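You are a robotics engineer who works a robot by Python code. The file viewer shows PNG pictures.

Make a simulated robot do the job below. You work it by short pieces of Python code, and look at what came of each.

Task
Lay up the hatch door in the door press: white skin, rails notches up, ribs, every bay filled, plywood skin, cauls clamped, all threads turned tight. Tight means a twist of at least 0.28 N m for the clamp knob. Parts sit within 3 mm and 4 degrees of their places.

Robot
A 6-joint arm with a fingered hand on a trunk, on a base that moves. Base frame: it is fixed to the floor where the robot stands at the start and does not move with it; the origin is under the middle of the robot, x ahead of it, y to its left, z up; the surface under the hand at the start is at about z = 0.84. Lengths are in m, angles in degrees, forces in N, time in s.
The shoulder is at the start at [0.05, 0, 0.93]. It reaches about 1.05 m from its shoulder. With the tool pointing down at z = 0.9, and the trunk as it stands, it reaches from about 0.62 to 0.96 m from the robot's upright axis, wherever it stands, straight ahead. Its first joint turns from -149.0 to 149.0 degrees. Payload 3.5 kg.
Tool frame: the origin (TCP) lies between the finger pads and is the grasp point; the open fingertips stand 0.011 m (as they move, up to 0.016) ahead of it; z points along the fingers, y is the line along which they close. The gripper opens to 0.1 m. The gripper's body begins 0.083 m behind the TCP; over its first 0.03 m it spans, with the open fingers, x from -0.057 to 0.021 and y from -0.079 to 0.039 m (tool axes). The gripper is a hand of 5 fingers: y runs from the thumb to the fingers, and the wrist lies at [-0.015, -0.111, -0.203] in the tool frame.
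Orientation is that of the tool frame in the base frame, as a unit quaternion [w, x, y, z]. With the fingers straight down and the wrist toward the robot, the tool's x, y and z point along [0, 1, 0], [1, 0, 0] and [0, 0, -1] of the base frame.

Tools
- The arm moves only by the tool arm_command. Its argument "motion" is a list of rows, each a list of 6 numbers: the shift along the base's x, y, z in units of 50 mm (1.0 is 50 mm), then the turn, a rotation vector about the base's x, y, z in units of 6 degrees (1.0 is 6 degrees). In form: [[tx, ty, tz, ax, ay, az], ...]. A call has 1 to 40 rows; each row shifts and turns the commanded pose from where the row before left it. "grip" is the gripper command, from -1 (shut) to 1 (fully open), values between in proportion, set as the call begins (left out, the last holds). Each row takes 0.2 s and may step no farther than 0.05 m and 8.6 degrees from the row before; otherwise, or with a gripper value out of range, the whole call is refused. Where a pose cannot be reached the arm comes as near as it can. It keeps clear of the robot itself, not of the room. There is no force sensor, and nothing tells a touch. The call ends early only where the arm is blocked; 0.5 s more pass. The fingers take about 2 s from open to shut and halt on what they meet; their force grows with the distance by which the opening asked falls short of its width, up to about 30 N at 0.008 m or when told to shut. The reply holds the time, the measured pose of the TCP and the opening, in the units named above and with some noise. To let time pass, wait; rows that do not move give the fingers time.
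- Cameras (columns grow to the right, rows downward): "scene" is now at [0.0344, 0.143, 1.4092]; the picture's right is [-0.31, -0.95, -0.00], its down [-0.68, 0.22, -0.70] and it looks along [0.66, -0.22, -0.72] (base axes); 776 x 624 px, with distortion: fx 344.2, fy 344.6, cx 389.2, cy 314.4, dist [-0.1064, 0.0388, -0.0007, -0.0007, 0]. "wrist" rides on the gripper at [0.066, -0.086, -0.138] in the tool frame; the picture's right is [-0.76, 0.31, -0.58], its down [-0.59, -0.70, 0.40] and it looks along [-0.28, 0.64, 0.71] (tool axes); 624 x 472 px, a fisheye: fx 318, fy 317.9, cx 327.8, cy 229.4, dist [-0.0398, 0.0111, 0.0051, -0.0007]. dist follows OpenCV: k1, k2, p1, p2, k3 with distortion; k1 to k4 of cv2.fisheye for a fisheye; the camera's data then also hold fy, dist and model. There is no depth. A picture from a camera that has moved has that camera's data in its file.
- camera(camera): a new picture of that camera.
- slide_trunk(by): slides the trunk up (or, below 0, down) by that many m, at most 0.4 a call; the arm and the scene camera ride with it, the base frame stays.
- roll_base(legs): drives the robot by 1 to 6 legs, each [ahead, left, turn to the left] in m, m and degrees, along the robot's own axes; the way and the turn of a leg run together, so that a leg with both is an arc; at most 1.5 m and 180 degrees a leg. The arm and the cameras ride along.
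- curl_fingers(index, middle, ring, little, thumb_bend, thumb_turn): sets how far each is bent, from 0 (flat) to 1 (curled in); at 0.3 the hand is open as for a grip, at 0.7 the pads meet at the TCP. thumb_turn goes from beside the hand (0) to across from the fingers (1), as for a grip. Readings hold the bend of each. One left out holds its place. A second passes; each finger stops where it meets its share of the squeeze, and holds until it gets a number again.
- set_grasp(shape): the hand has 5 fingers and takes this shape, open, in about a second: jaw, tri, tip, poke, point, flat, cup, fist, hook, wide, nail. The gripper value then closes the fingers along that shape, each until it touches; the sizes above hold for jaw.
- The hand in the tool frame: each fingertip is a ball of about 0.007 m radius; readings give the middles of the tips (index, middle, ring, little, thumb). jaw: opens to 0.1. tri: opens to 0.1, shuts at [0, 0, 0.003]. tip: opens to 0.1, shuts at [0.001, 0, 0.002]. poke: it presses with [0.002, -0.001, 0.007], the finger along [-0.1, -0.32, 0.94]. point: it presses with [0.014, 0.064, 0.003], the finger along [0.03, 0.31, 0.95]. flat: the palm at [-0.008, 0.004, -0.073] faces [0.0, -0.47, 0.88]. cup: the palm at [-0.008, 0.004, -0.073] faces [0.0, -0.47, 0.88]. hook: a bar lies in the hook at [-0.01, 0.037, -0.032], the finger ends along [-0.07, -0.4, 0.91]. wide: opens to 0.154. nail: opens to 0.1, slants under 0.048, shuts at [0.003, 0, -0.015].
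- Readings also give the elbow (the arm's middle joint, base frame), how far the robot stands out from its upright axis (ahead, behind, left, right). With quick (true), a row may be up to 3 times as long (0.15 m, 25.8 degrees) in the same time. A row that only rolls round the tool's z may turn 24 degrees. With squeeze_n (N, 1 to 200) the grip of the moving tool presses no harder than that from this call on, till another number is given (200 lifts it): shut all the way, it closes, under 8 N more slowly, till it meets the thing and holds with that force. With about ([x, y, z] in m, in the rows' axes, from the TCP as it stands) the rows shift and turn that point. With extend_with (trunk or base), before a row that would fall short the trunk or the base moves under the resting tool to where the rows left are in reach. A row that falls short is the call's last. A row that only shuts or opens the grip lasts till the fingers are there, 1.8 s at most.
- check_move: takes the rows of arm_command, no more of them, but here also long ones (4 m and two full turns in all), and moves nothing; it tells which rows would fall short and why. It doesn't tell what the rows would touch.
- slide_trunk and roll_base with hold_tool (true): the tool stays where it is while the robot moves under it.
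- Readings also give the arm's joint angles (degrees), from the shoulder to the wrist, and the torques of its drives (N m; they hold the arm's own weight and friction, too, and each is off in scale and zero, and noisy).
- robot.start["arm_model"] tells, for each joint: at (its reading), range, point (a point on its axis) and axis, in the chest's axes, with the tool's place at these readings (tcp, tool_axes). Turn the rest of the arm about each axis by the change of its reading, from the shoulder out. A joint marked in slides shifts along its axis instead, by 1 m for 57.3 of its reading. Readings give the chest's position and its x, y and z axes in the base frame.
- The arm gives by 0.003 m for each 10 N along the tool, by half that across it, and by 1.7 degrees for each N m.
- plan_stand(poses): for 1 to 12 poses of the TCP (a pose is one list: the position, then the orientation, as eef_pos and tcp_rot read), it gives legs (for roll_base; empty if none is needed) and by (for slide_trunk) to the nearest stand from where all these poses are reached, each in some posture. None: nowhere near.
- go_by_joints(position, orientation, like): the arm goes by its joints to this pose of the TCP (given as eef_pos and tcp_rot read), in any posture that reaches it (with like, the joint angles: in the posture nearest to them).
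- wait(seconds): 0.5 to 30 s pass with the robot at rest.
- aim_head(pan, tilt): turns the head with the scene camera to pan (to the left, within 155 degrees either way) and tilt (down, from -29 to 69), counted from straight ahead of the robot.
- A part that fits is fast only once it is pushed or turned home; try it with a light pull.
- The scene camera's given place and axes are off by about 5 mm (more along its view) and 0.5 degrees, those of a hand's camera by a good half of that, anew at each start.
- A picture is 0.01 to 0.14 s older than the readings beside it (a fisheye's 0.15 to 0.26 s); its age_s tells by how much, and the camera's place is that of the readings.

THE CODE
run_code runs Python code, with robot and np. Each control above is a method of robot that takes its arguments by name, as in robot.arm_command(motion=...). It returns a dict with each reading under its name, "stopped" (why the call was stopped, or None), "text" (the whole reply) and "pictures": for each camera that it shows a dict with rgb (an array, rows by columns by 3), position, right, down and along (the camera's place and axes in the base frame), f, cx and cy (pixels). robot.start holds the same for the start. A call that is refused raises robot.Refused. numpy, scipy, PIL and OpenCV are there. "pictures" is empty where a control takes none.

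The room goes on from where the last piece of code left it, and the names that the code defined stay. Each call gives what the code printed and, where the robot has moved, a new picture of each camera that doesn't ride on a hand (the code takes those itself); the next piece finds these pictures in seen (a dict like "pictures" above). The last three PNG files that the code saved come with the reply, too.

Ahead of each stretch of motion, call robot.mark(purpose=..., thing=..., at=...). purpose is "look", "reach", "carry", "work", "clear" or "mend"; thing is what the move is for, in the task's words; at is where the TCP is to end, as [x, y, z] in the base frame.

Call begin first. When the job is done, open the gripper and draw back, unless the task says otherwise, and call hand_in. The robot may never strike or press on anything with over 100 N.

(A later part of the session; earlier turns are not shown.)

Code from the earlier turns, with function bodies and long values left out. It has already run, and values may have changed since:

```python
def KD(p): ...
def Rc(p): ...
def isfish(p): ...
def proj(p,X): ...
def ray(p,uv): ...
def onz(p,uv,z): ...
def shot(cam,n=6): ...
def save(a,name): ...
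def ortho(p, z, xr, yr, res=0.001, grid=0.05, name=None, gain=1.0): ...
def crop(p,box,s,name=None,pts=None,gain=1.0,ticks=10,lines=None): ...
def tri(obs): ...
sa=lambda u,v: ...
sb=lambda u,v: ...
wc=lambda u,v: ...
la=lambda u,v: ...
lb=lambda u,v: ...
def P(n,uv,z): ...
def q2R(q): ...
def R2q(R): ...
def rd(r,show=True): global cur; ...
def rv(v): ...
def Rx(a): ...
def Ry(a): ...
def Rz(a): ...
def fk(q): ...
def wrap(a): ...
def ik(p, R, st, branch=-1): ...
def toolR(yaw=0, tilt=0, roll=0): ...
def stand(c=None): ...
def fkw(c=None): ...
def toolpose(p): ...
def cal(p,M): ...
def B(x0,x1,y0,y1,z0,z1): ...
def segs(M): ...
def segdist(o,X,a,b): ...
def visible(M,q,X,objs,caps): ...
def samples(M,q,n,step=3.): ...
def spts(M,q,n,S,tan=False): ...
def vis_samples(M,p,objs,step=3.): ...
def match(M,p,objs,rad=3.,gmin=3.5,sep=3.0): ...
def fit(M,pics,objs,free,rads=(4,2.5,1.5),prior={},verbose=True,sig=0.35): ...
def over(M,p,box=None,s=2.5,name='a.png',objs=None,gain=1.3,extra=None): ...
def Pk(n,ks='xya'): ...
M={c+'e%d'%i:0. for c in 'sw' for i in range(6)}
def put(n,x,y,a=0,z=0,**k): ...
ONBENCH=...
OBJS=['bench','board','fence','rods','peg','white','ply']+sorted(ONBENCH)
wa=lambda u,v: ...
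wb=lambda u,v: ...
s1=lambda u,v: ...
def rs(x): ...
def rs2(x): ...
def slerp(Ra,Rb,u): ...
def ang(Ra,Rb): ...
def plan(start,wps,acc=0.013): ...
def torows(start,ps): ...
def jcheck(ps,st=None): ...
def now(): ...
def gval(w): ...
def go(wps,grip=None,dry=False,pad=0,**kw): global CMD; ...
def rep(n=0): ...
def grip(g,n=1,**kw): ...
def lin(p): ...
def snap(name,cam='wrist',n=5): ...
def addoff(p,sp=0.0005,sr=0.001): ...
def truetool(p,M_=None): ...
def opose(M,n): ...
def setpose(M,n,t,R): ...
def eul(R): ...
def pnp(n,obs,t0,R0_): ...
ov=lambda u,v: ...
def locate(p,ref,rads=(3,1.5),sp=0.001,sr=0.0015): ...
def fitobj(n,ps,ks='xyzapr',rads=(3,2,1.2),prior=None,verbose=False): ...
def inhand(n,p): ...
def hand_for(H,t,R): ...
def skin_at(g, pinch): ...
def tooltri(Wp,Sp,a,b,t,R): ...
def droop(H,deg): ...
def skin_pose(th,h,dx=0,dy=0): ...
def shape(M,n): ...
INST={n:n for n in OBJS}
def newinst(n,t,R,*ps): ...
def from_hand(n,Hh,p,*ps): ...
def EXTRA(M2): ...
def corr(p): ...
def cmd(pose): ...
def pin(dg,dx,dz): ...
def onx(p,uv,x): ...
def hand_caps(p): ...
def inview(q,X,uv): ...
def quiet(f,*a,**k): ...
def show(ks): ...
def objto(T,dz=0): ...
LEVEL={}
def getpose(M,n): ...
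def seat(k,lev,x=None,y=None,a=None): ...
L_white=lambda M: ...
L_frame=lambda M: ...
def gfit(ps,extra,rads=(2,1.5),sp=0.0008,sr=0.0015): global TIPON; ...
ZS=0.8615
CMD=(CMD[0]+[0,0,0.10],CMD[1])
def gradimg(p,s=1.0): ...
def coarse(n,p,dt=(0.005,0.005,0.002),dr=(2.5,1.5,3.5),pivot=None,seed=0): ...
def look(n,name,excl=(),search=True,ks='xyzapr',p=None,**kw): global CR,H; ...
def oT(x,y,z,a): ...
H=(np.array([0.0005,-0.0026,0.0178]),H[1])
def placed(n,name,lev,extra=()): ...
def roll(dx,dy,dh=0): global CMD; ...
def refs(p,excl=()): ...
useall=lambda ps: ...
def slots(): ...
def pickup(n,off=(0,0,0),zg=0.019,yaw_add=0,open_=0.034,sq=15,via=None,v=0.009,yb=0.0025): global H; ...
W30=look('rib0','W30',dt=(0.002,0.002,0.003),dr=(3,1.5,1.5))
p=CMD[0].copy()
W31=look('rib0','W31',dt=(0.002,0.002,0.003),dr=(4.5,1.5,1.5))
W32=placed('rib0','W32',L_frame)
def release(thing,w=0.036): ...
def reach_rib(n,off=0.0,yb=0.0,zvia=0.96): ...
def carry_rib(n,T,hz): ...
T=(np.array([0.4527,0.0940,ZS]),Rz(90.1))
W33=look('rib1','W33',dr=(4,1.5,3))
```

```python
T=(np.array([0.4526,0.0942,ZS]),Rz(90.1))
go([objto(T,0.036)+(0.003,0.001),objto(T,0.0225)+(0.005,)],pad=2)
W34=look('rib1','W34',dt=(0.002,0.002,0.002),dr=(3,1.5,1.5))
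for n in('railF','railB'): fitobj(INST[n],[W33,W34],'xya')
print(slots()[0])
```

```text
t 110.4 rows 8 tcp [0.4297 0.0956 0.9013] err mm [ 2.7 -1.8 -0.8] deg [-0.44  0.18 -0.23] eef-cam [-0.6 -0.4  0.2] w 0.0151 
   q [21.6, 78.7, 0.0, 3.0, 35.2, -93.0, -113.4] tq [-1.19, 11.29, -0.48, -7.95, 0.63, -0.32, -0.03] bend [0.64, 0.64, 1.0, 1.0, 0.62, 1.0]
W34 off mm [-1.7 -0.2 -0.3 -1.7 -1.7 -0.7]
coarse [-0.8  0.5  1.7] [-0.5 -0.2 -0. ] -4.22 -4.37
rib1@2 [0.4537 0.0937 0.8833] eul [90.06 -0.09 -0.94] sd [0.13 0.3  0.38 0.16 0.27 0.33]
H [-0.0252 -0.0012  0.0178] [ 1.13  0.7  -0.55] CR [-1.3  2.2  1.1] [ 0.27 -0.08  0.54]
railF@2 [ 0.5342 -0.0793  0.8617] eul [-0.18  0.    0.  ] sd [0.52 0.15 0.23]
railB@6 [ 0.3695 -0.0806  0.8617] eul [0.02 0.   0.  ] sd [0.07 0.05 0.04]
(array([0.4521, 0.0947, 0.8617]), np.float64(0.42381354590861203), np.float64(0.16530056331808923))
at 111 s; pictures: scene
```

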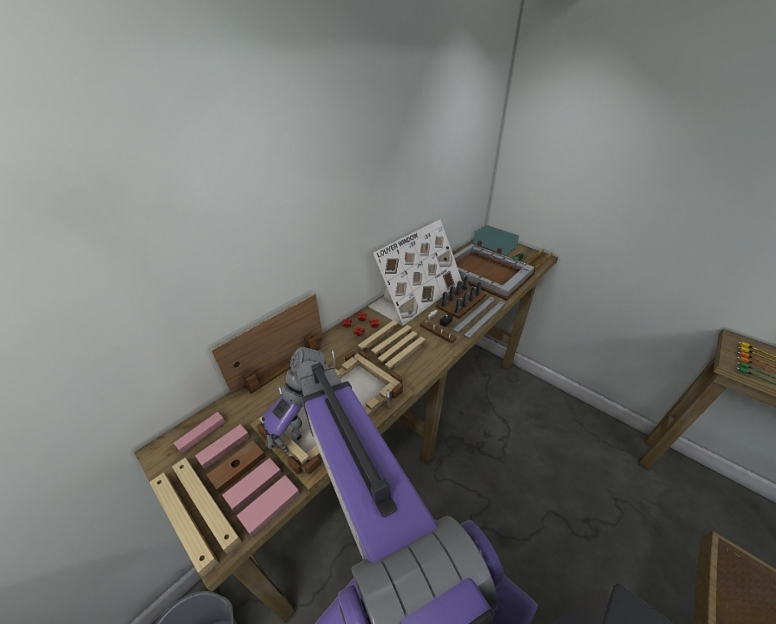

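```python
T=(np.array([0.4525,0.0951,ZS]),Rz(90.15))
go([objto(T,0.0215)+(0.0015,0.0005),objto(T,0.007)+(0.003,)],pad=2)
W35=look('rib1','W35',dt=(0.002,0.002,0.004),dr=(5,1.5,1.5)); over(M,W35,(130,170,490,470),4,'a.png')
```

```text
t 112.6 rows 10 tcp [0.4284 0.0963 0.8873] err mm [ 2.2 -2.4 -0.4] deg [-0.2   0.07 -0.27] eef-cam [-0.7 -0.5 -0.2] w 0.0146 
   q [21.4, 77.1, 0.0, 3.2, 35.1, -92.3, -113.6] tq [-0.8, 10.97, -0.86, -9.81, 0.61, -0.34, -0.13] bend [0.65, 0.64, 1.0, 1.0, 0.62, 1.0]
W35 off mm [-0.9  0.7 -0.7 -1.  -0.2 -2.1]
coarse [-1.   0.5  1.6] [ 1.6 -1.2  1.2] -4.25 -4.38
rib1@3 [0.452  0.0947 0.8685] eul [90.57  0.47  1.19] sd [0.12 0.69 0.62 0.24 0.38 0.76]
H [-0.0246 -0.0019  0.0178] [1.66 1.46 0.67] CR [-1.5  2.   1.2] [ 0.39 -0.06  0.25]
at 113 s; pictures: scene, a.png
```

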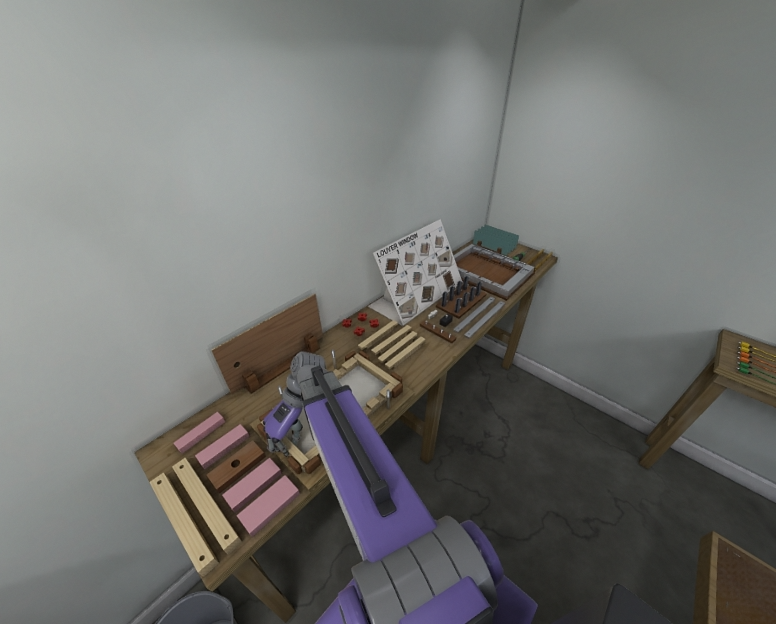

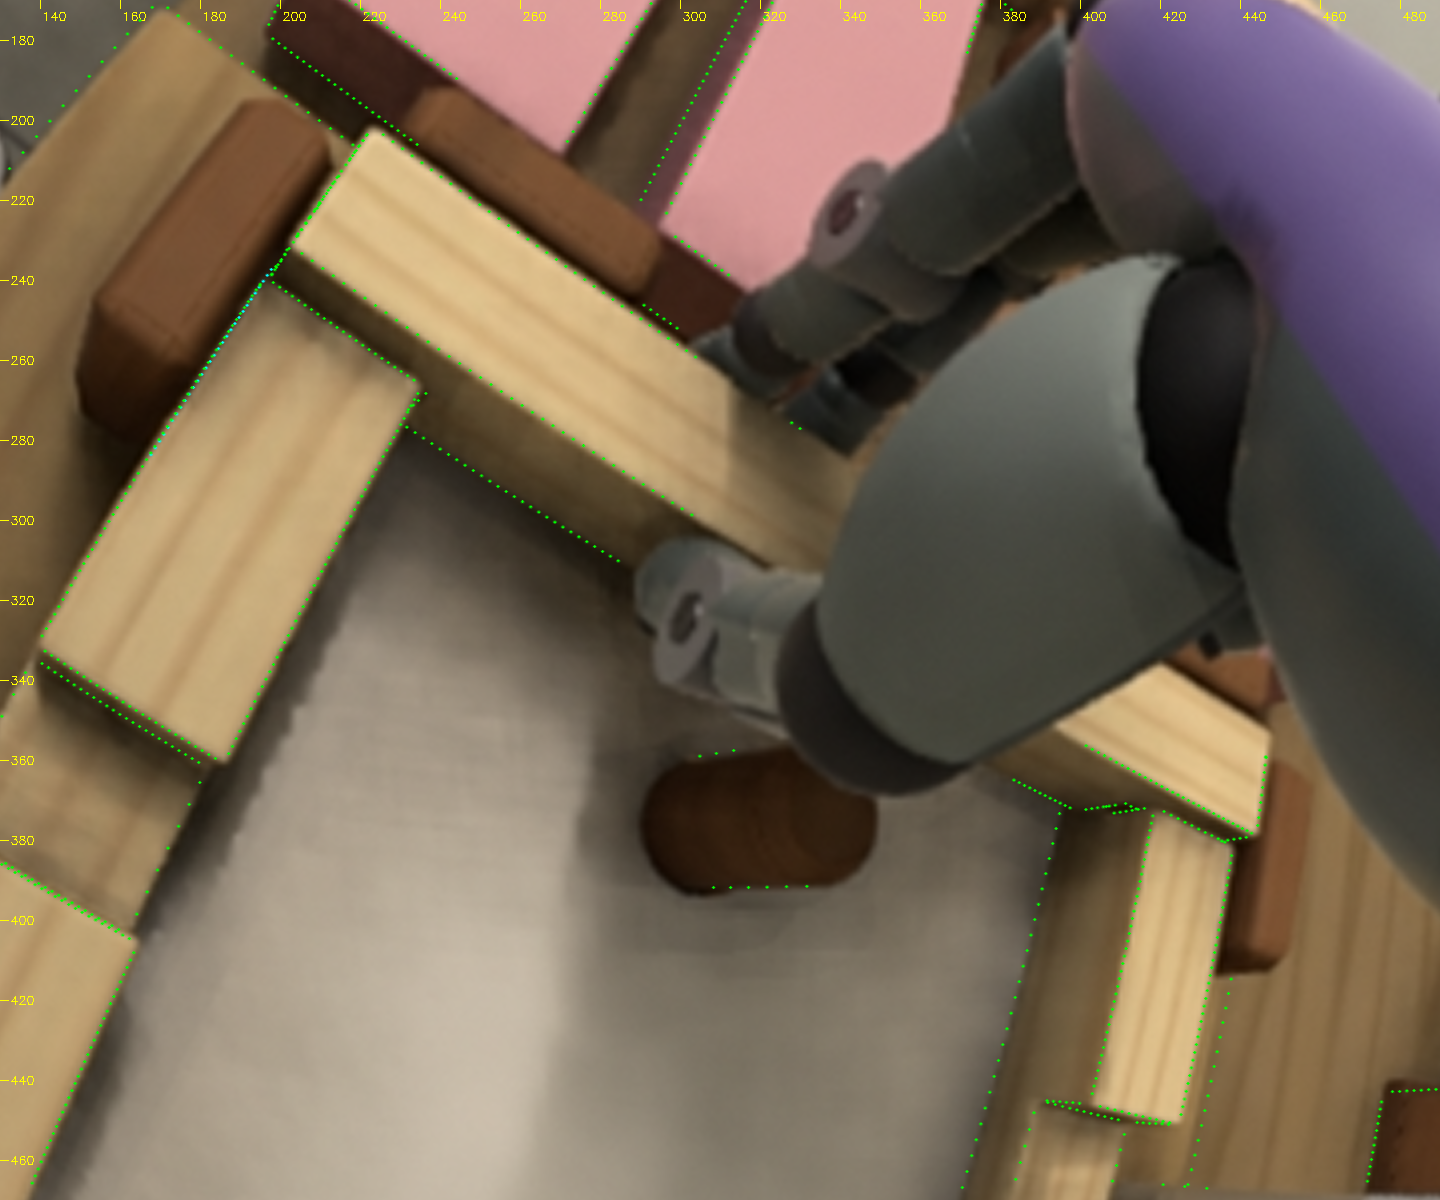

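```python
T=(np.array([0.4524,0.0948,ZS]),Rz(90.35))
go([objto(T,-0.0005)+(0.003,)],pad=2)
W36=look('rib1','W36',dt=(0.002,0.002,0.004),dr=(3,1.5,1.5))
def check_seated(n,tol=0.0018,tilt=1.8):
    t,R=getpose(M,INST[n]); e=eul(R); ok=abs(t[2]-ZS)<tol and abs(e[2])<tilt
    print('seated' if ok else 'NOT SEATED',n,t,e)
    if ok: seat(INST[n],L_frame)
    else: raise RuntimeError('not seated')
check_seated('rib1')
release('rib',0.032)
CR=(np.array([-0.0013,0.002,0.0006]),Rz(0.25)@Ry(-0.1)@Rx(0.2))
reach_rib('rib2',yb=-0.001)
def slotT(i):
    c,a,d=slots()[i]; return (np.array([c[0]+0.0004,c[1],ZS]),Rz(90+a))
T=slotT(1); print(T[0])
carry_rib('rib2',T,0.022)
W37=look('rib2','W37',dr=(3,1.5,3)); over(M,W37,None,2.2,'a.png')
```

```text
t 113.7 rows 5 tcp [0.4261 0.0967 0.8809] err mm [-0.2 -2.1  1.1] deg [-0.52  0.32 -0.18] eef-cam [ 1.8 -0.2  0. ] w 0.0146 
   q [21.7, 76.3, 0.0, 3.1, 35.6, -91.1, -114.8] tq [-1.24, 9.82, -1.5, -12.12, 0.18, -0.84, -0.02] bend [0.65, 0.64, 1.0, 1.0, 0.62, 1.0]
W36 off mm [ 0.6  0.2 -1.6  0.2 -0.7 -1.3]
coarse [ 0.5 -0.5 -0.5] [0.2 0.5 0.1] -4.38 -4.48
rib1@4 [0.4518 0.0948 0.8615] eul [90.39  0.76  0.32] sd [0.16 0.87 0.78 0.29 0.48 0.92]
H [-0.0249 -0.0019  0.0179] [1.57 1.97 0.76] CR [-0.6  2.   0.4] [ 0.25 -0.28  0.51]
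seated rib1 [0.4518 0.0948 0.8615] [90.39  0.76  0.32]
t 115.4 rows 1 tcp [0.4254 0.0967 0.8804] err mm [-0.8 -2.1  0.6] deg [-0.49  0.34 -0.13] eef-cam [ 1.3 -0.  -1.5] w 0.0318 
   q [21.7, 76.2, 0.0, 3.1, 35.6, -91.1, -114.9] tq [-0.55, 10.84, -0.54, -9.89, 0.67, -0.27, -0.09] bend [0.57, 0.57, 0.94, 0.96, 0.57, 1.0]
   tips [[0.0093, 0.0231, 0.004], [-0.0091, 0.0226, 0.0036], [-0.0241, -0.0171, -0.0421], [-0.0329, -0.016, -0.0501], [0.0001, -0.0251, 0.003]]
t 120.4 rows 19 tcp [ 0.4456 -0.4001  0.8582] err mm [ 0.3 -1.7 -1.4] deg [ 0.34  0.4  -0.11] eef-cam [ 1.9 -1.1 -0.6] w 0.0318 
   q [57.0, 78.3, 0.0, 13.5, 34.8, -61.2, -68.6] tq [-0.51, 15.46, -0.99, -8.91, 0.63, 0.43, -0.12] bend [0.57, 0.57, 0.94, 0.96, 0.57, 1.0]
t 121.6 rows 1 tcp [ 0.4453 -0.4001  0.8582] err mm [-0.  -1.7 -1.4] deg [ 0.35  0.42 -0.09] eef-cam [ 1.9 -1.1 -0.7] w 0.0174 
   q [57.1, 78.3, 0.0, 13.5, 34.8, -61.2, -68.6] tq [-0.76, 15.79, -1.01, -8.5, 0.57, 0.54, -0.08] bend [0.64, 0.64, 0.95, 0.98, 0.62, 1.0]
   tips [[0.0086, 0.0149, 0.0039], [-0.0082, 0.0144, 0.0041], [-0.0229, -0.0183, -0.0445], [-0.0317, -0.017, -0.0523], [-0.0001, -0.0183, 0.0034]]
[0.4524 0.0169 0.8615]
t 126.7 rows 25 tcp [0.4517 0.0198 0.9026] err mm [ 0.6 -2.1 -0.5] deg [-0.29  0.07 -0.01] eef-cam [1.9 0.8 1.7] w 0.0144 
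   q [27.2, 80.0, 0.0, 6.0, 32.4, -97.9, -118.5] tq [-1.2, 12.35, -0.56, -8.19, 0.7, -0.47, -0.08] bend [0.65, 0.65, 1.0, 1.0, 0.62, 1.0]
W37 off mm [ 0.3  0.1  0.4 -0.4 -0.2 -0.8]
coarse [ 0.1 -0.9  2. ] [ 0.2 -0.9  1.9] -2.88 -3.89
rib2@0 [0.4529 0.0172 0.8852] eul [92.3   0.57 -0.37] sd [0.1  0.19 0.28 0.14 0.24 0.24]
H [-0.0008 -0.0026  0.0178] [ 1.69  0.46 -0.34] CR [-1.1  2.1  0.1] [ 0.06 -0.06  0.31]
at 127 s; pictures: scene, a.png
```

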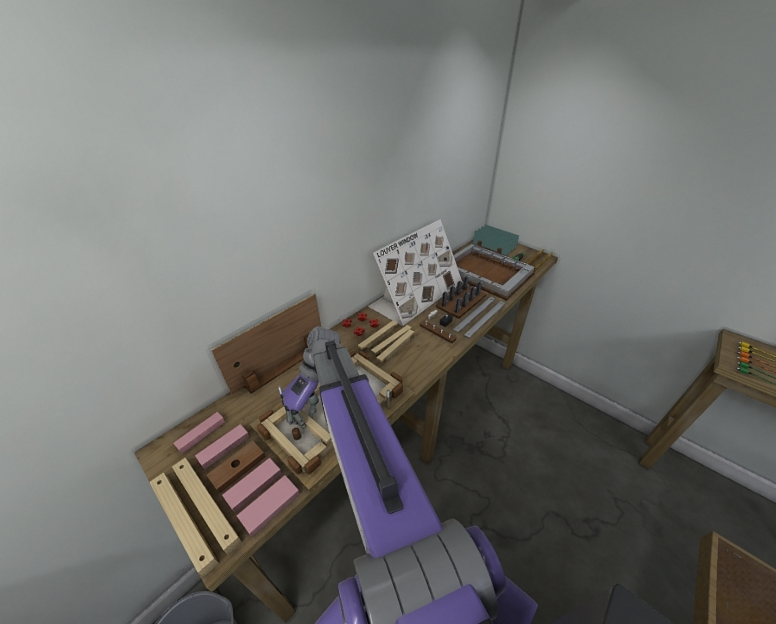

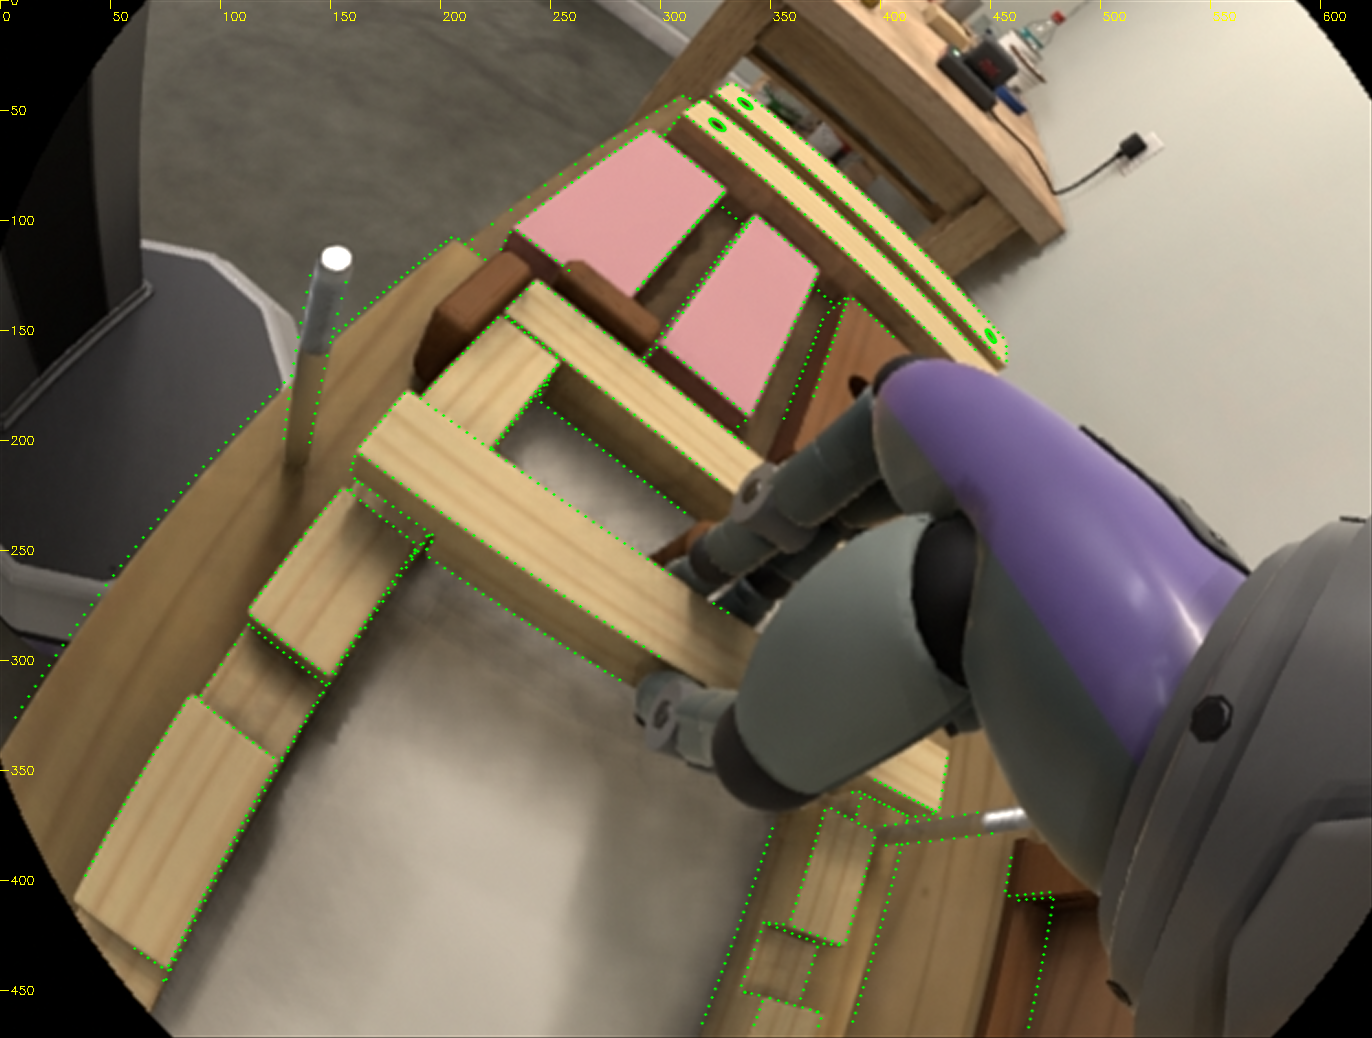

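```python
for n in('railF','railB'): fitobj(INST[n],[W35,W36,W37],'xya')
fitobj(INST['rib1'],[W36,W37],'xya')
T=slotT(1); print(T[0],eul(T[1]))
go([objto(T,0.0185)+(0.004,0.002),objto(T,0.0145)+(0.004,0.001),objto(T,0.0055)+(0.003,)],pad=2)
W38=look('rib2','W38',dt=(0.002,0.002,0.004),dr=(5,1.5,1.5)); over(M,W38,(130,150,490,450),4,'a.png')
S38=snap('S38','scene',4); crop(S38,(340,300,440,380),10,'b.png')
```

```text
railF@2 [ 0.5342 -0.0797  0.8617] eul [-0.22  0.    0.  ] sd [0.18 0.09 0.09]
railB@6 [ 0.3695 -0.0805  0.8617] eul [0.04 0.   0.  ] sd [0.03 0.03 0.02]
rib1@4 [0.4519 0.0949 0.8617] eul [90.21  0.    0.  ] sd [0.07 0.06 0.05]
[0.4524 0.0167 0.8615] [90.28  0.    0.  ]
t 128.6 rows 9 tcp [0.4527 0.0178 0.8852] err mm [ 1.9 -3.5  0.3] deg [-0.3   0.2  -0.22] eef-cam [ 1.6  0.7 -0.1] w 0.0145 
   q [27.6, 78.2, 0.0, 6.2, 33.1, -95.9, -117.6] tq [-1.7, 10.67, -0.5, -10.08, 0.65, -0.63, -0.05] bend [0.65, 0.65, 1.0, 1.0, 0.62, 1.0]
W38 off mm [-0.4  1.7 -0.5 -2.2 -1.4 -1.2]
coarse [ 0.4 -0.2 -0.3] [ 0.2 -1.5  0.5] -3.82 -3.9
rib2@1 [0.453  0.0178 0.8656] eul [89.77 -1.02 -0.93] sd [0.18 1.23 1.03 0.57 1.02 1.44]
H [-0.0006 -0.0013  0.019 ] [ 1.42 -0.68 -1.32] CR [-1.8  2.3  0.3] [ 0.29 -0.12  0.43]
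at 129 s; pictures: scene, a.png, b.png
```

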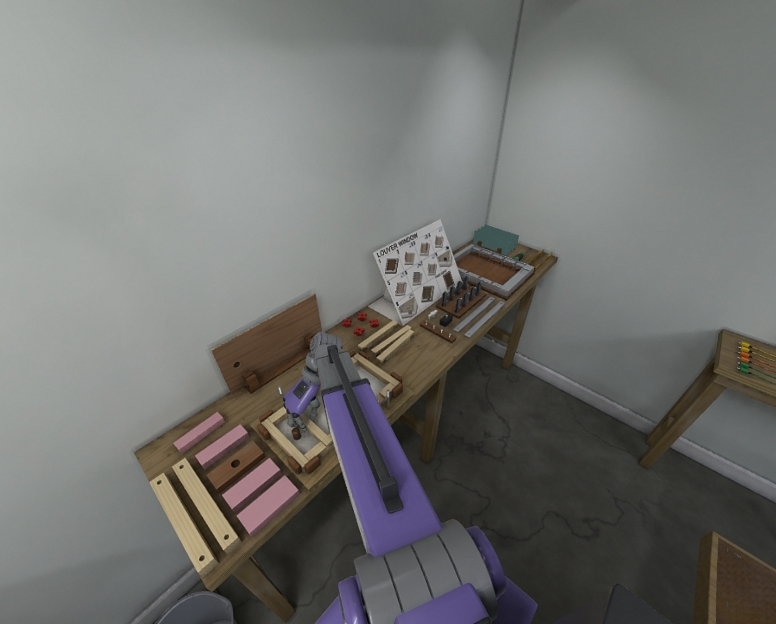

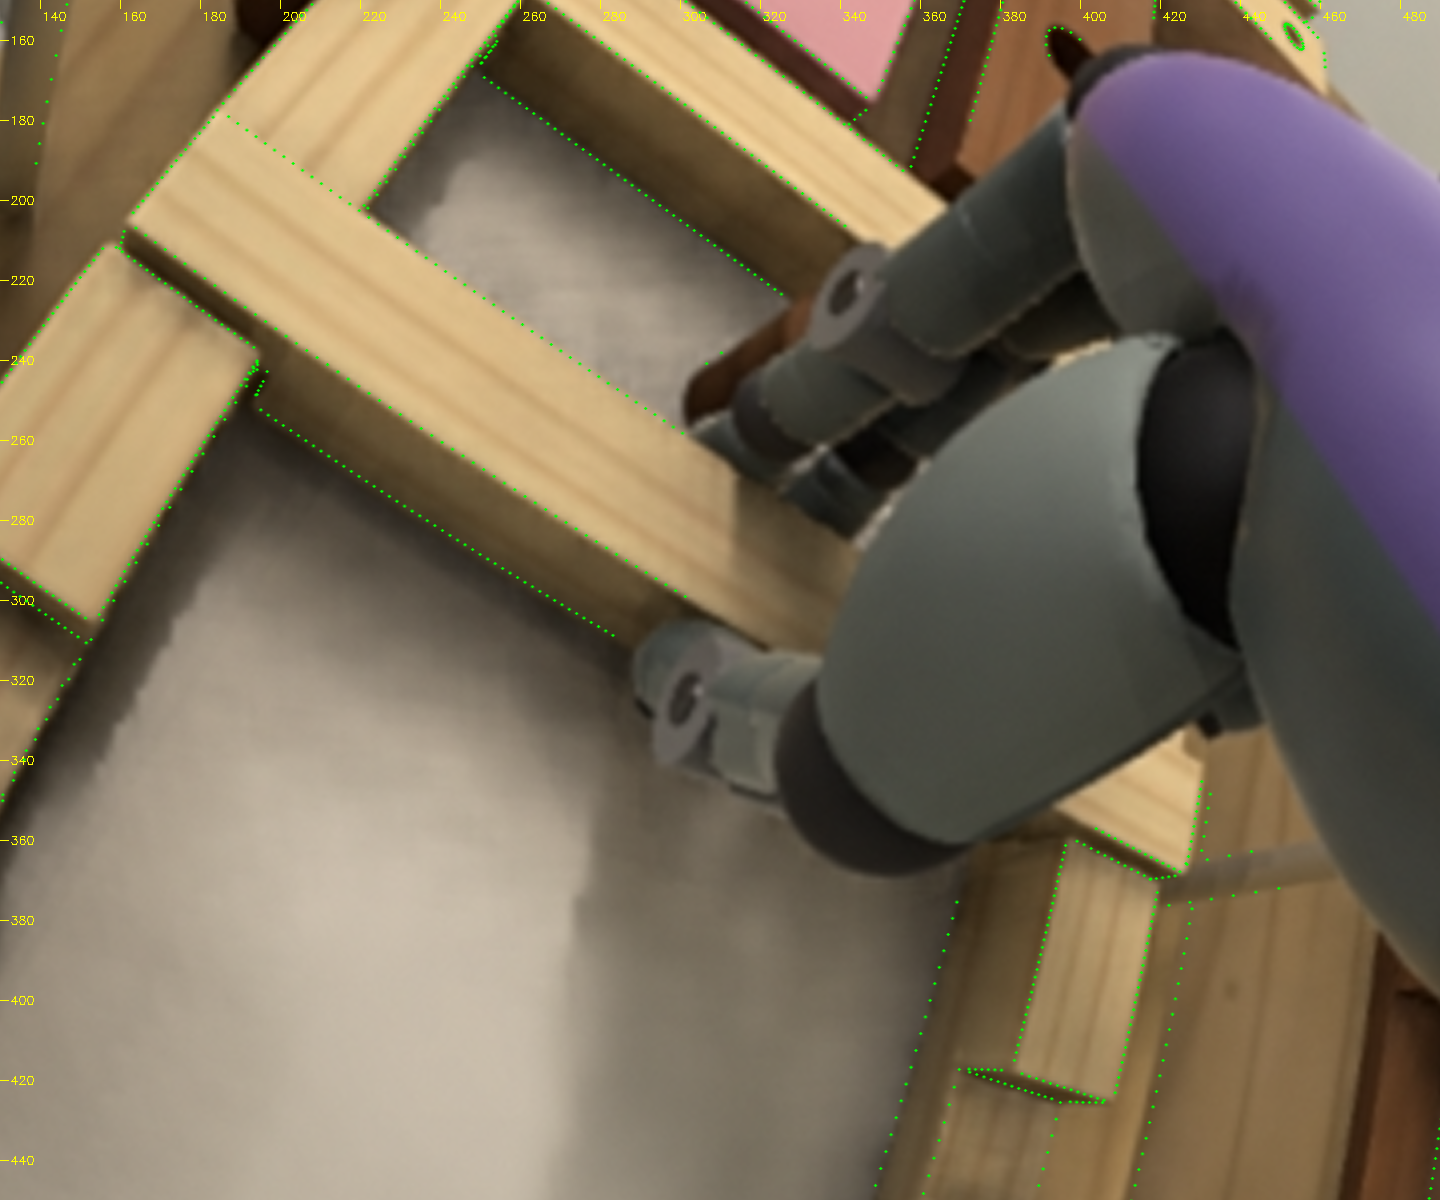

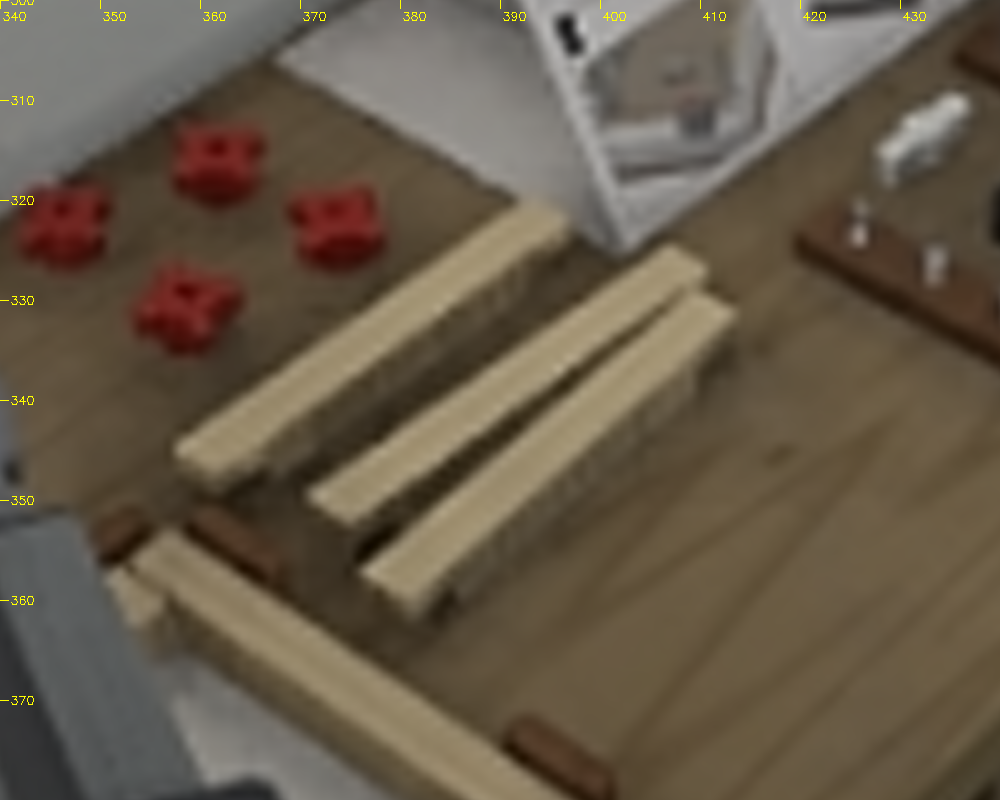

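```python
import inspect
pS=snap('S40','scene',6); pW=snap('W40',n=4)
save(pS['rgb'],'s.png'); save(pW['rgb'],'w.png')
crop(pS,(230,150,470,380),4,'c.png',gain=1.2)
print(cur['eef_pos'] if 'eef_pos' in cur else cur.keys(), CMD[0], cur['fingertips'])
print(getpose(M,INST['rib2']), slotT(1))
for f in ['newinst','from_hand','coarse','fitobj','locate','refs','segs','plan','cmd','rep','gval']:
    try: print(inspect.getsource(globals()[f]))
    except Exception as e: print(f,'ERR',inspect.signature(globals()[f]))
```

```text
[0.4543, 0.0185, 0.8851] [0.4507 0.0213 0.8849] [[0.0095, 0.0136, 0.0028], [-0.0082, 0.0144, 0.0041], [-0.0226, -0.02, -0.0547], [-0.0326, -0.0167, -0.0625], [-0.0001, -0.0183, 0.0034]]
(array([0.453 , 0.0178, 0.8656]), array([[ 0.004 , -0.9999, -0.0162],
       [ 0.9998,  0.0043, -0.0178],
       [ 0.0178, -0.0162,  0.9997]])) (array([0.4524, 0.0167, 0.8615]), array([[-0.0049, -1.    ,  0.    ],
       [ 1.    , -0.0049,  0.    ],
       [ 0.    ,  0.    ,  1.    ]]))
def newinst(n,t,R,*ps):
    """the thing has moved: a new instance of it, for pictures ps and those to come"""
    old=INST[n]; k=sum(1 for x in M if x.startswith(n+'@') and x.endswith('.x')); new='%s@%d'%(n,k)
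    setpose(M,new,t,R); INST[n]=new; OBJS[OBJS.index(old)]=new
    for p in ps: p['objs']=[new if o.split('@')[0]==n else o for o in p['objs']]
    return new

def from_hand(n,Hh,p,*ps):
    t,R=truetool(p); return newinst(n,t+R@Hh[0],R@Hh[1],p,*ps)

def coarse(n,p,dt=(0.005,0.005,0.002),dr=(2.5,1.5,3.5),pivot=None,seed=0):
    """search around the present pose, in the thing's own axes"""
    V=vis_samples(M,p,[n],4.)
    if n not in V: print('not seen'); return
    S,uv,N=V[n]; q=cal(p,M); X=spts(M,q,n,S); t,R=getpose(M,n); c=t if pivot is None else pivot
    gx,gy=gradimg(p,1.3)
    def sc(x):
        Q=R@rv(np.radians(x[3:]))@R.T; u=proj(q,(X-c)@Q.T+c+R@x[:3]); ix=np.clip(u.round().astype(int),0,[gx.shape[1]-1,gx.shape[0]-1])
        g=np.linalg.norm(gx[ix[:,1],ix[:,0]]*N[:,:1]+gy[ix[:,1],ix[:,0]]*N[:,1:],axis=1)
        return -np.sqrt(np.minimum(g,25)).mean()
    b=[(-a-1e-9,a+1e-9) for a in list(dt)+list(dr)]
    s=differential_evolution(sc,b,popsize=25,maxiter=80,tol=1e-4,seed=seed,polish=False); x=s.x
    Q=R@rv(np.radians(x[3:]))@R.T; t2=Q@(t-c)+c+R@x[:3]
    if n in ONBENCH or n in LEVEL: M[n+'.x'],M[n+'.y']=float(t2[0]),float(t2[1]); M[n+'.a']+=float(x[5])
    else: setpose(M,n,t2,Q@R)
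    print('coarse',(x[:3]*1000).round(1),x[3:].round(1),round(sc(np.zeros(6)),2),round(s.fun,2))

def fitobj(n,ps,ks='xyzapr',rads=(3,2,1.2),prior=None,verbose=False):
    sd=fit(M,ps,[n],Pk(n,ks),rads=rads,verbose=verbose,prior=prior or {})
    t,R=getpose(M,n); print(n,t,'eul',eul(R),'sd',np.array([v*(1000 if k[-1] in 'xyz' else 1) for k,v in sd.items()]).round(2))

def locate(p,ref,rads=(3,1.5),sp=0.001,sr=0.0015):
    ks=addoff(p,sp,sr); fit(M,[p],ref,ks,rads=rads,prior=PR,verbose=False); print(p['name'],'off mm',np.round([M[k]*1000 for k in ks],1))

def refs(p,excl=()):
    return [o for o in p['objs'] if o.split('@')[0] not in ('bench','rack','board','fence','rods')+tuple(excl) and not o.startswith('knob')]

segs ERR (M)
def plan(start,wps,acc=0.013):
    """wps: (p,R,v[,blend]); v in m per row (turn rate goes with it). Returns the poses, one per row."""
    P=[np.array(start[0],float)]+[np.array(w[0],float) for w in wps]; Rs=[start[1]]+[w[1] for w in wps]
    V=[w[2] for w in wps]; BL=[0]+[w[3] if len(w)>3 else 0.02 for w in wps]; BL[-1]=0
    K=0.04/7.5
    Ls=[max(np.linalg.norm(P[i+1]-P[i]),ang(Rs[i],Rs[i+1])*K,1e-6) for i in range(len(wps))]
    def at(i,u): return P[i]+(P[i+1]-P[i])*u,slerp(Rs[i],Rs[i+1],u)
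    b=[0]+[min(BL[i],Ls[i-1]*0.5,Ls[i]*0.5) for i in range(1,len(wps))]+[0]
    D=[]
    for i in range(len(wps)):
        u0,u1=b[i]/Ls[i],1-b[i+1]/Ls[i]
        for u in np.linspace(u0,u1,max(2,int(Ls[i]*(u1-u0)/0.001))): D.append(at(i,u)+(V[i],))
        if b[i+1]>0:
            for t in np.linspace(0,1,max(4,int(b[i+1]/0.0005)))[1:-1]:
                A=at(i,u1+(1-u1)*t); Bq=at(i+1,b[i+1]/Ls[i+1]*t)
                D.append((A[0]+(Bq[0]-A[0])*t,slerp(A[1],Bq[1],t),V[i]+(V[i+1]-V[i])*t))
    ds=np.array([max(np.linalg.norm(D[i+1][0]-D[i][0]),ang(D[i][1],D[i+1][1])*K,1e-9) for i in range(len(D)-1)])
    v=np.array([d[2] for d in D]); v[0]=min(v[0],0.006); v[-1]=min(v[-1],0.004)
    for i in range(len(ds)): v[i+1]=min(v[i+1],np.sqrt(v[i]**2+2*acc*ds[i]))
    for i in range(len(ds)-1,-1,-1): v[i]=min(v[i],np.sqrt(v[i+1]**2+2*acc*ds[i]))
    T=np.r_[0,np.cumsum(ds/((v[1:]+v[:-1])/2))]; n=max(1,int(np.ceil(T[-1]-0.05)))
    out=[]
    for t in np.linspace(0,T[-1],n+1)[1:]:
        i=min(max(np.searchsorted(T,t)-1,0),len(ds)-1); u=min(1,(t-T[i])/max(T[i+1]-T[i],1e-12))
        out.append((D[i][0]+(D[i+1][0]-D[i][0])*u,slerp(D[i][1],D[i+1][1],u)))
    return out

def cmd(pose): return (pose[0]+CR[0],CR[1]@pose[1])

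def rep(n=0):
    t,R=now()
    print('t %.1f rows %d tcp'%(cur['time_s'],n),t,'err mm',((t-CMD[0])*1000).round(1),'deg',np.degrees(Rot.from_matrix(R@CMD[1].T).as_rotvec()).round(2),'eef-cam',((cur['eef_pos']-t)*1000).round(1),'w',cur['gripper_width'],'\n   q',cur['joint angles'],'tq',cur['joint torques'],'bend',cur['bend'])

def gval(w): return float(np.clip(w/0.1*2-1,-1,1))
at 129 s; pictures: s.png, w.png, c.png
```

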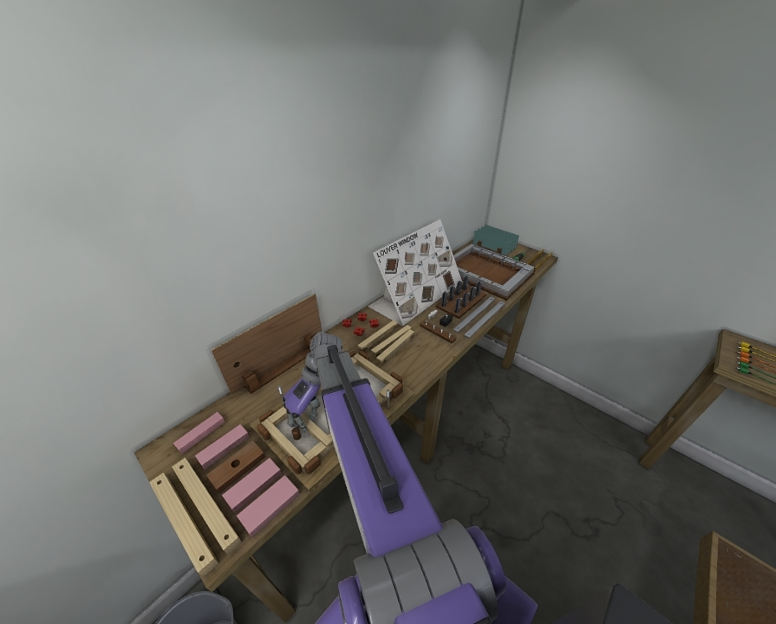

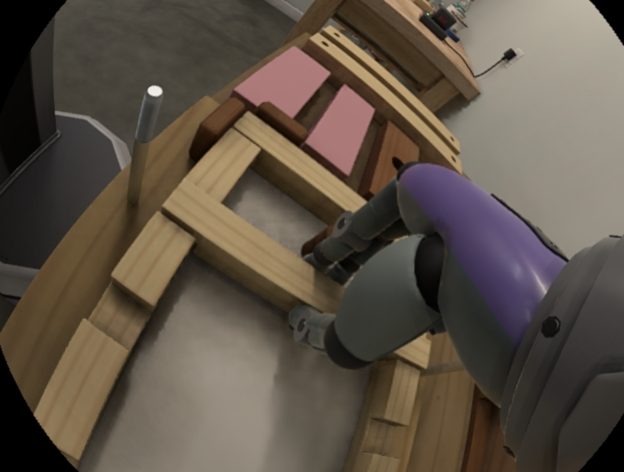

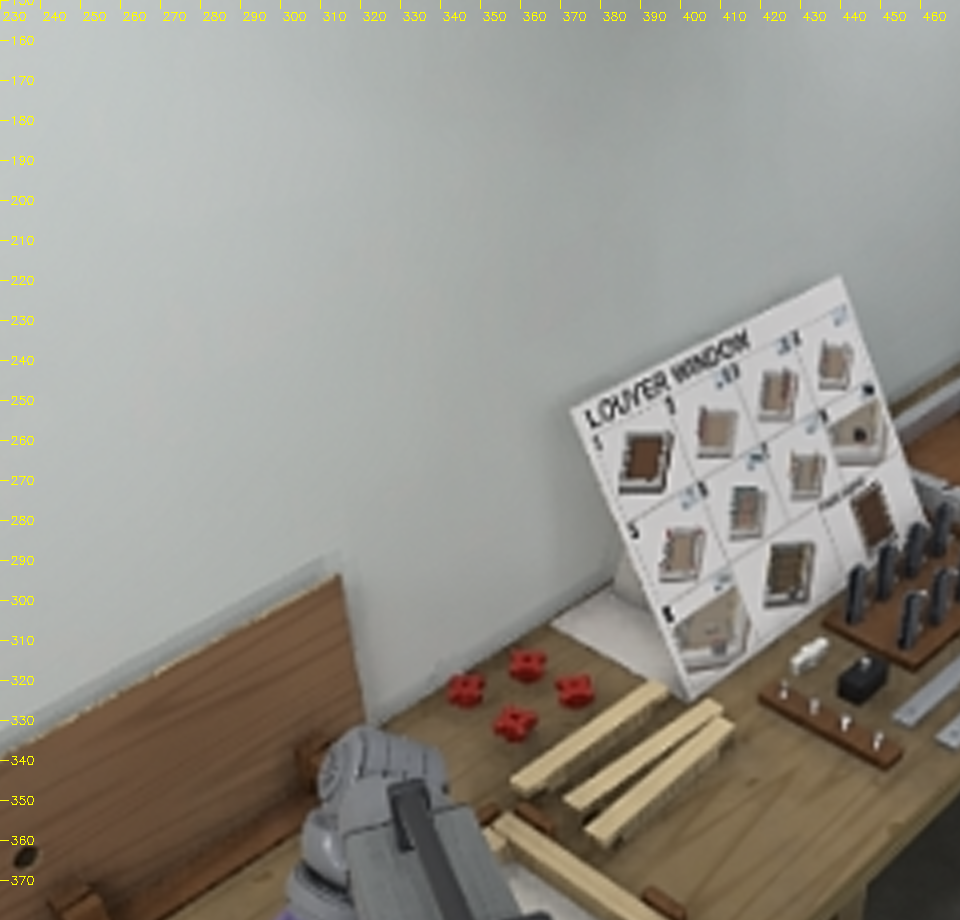

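```python
release('rib',0.029)
p=snap('W41',n=4); save(p['rgb'],'w.png')
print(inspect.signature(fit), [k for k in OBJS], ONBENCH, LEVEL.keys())
```

```text
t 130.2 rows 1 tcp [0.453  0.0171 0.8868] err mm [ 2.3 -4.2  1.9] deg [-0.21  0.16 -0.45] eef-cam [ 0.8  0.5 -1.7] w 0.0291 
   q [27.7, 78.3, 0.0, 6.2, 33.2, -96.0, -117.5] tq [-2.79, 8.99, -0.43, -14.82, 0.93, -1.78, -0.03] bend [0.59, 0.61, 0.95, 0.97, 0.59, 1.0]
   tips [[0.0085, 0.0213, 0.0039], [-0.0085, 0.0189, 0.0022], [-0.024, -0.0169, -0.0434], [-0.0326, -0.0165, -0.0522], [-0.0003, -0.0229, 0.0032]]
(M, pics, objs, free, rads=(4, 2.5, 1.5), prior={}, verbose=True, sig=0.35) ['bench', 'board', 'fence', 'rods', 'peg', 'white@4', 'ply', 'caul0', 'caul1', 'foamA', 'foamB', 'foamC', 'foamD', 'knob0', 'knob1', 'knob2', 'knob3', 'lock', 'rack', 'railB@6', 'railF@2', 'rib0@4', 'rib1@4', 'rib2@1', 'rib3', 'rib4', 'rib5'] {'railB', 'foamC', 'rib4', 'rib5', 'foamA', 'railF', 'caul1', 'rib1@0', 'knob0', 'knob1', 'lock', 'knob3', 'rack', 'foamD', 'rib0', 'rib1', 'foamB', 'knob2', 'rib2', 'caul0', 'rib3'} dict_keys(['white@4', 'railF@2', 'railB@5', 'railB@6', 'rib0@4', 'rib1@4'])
at 130 s; pictures: scene, w.png
```

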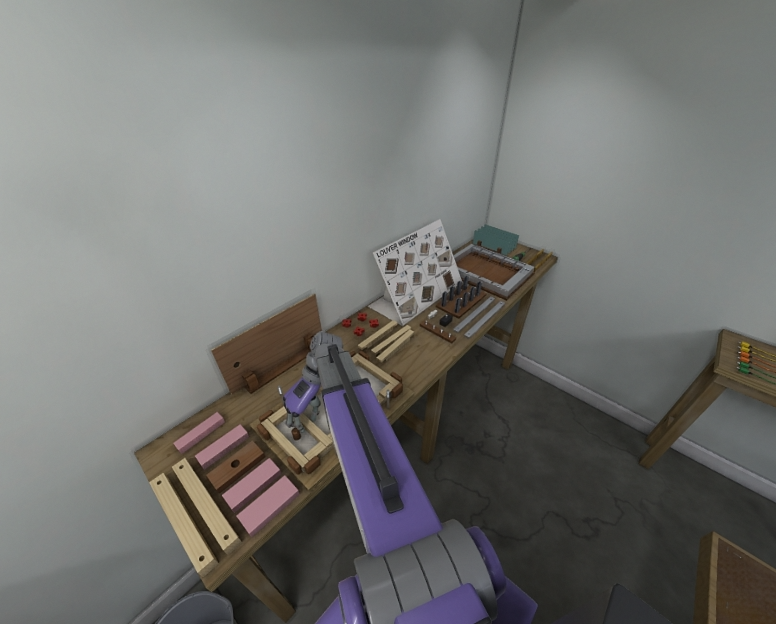

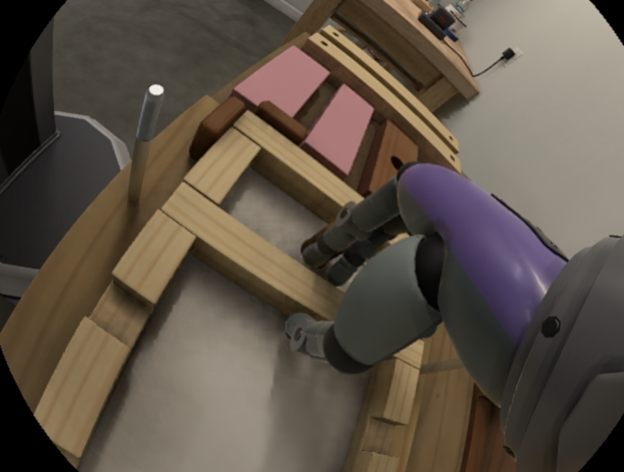

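```python
p=placed('rib2','W42',L_frame)
print(slotT(1)[0])
pS=snap('S42','scene',8)
locate(pS,refs(pS,('rib3','rib4','rib5')))
for n in ['rib3','rib4','rib5']:
    t,R=getpose(M,INST[n]); print(n,t,eul(R))
    k=newinst(n,t,R,pS); ONBENCH.add(k); M[k+'.a']=float(eul(R)[0])
    print(getpose(M,k)[0])
coarse(INST['rib3'],pS,dt=(0.015,0.008,0),dr=(0,0,12))
coarse(INST['rib4'],pS,dt=(0.006,0.006,0),dr=(0,0,4))
for n in ['rib3','rib4','rib5']: fitobj(INST[n],[pS],'xya',rads=(2,1.5,1))
over(M,pS,(340,300,440,375),9,'a.png',[INST[n] for n in ['rib3','rib4','rib5']])
crop(pS,(340,300,440,375),9,'c.png',gain=1.2);
```

```text
W42 off [-0.4  0.8 -1.6 -2.5 -1.9 -0.4]
rib2@2.x 0.4530; rib2@2.y 0.0160; rib2@2.a 90.1612
[0.4524 0.0167 0.8615]
S42 off mm [-0.1 -0.4  0.3  0.4  0.1 -0.6]
rib3 [ 0.4864 -0.4046  0.84  ] [0.05 0.   0.  ]
[ 0.4864 -0.4046  1.68  ]
rib4 [ 0.5275 -0.4176  0.84  ] [-1.85  0.    0.  ]
[ 0.5275 -0.4176  1.68  ]
rib5 [ 0.5825 -0.4041  0.84  ] [-0.  0.  0.]
[ 0.5825 -0.4041  1.68  ]
coarse [-14.8  -7.5  -0. ] [ 0.  -0.  -5.2] -0.8 -0.91
coarse [5.9 4.4 0. ] [ 0. -0. -4.] -0.65 -0.69
rib3@0 [ 0.4716 -0.4121  1.68  ] eul [-5.06  0.    0.  ] sd [20. 20.  6.]
rib4@0 [ 0.5337 -0.4136  1.68  ] eul [-7.67  0.    0.  ] sd [20. 20.  6.]
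rib5@0 [ 0.5825 -0.4041  1.68  ] eul [-0.  0.  0.] sd [20. 20.  6.]
at 130 s; pictures: a.png, c.png
```

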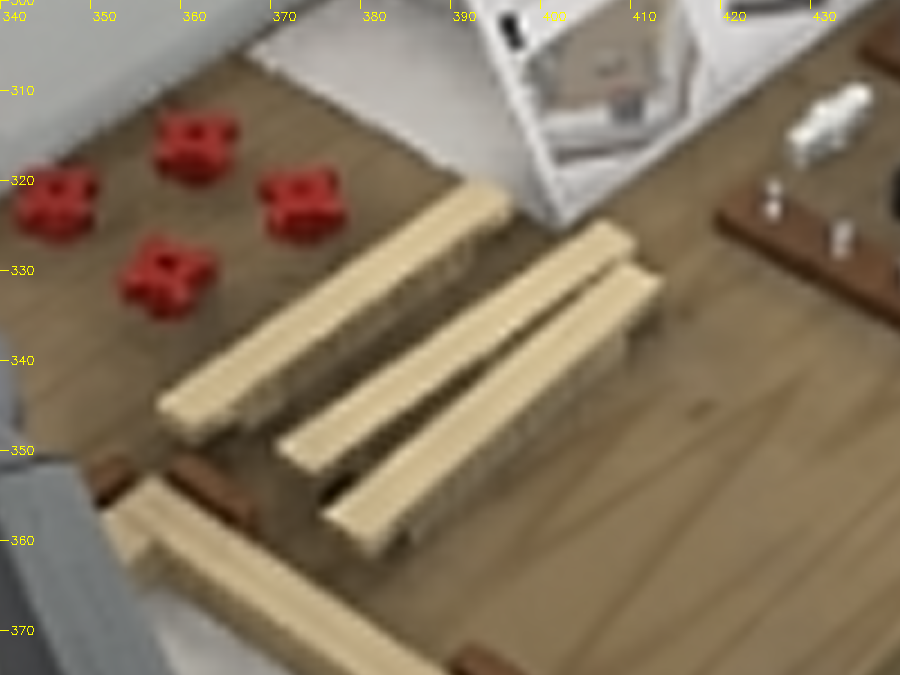

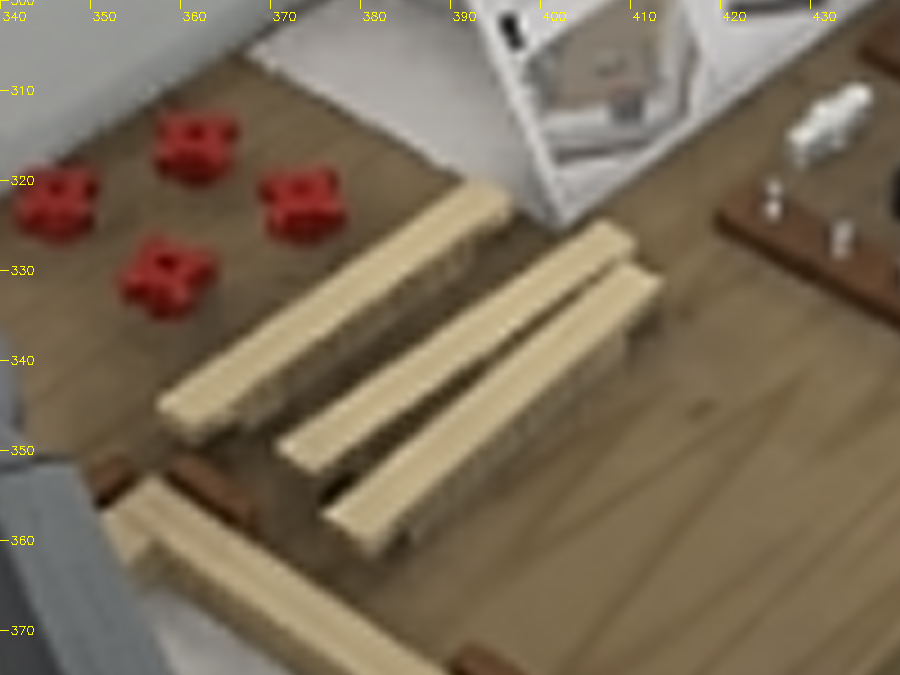

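```python
for n,(x,y,a) in {'rib3':(0.490,-0.4046,6),'rib4':(0.5275,-0.4176,-1.85),'rib5':(0.5825,-0.4041,0)}.items():
    k=INST[n]; M[k+'.z']=0.; M[k+'.x']=x; M[k+'.y']=y; M[k+'.a']=a
coarse(INST['rib3'],pS,dt=(0.01,0.008,0),dr=(0,0,6))
for n in ['rib3','rib4','rib5']: fitobj(INST[n],[pS],'xya',rads=(2,1.5,1))
over(M,pS,(340,300,440,375),9,'a.png',[INST[n] for n in ['rib3','rib4','rib5']])
```

```text
coarse [ 7.5 -0.4  0. ] [-0.   0.  -5.3] -3.64 -4.41
rib3@0 [ 0.4955 -0.4043  0.84  ] eul [2.89 0.   0.  ] sd [ 1.16 19.98  0.77]
rib4@0 [ 0.5273 -0.4176  0.84  ] eul [-1.95  0.    0.  ] sd [ 0.97 19.99  0.74]
rib5@0 [ 0.5823 -0.4041  0.84  ] eul [-0.1  0.   0. ] sd [ 0.56 20.    0.7 ]
at 130 s; pictures: a.png
```

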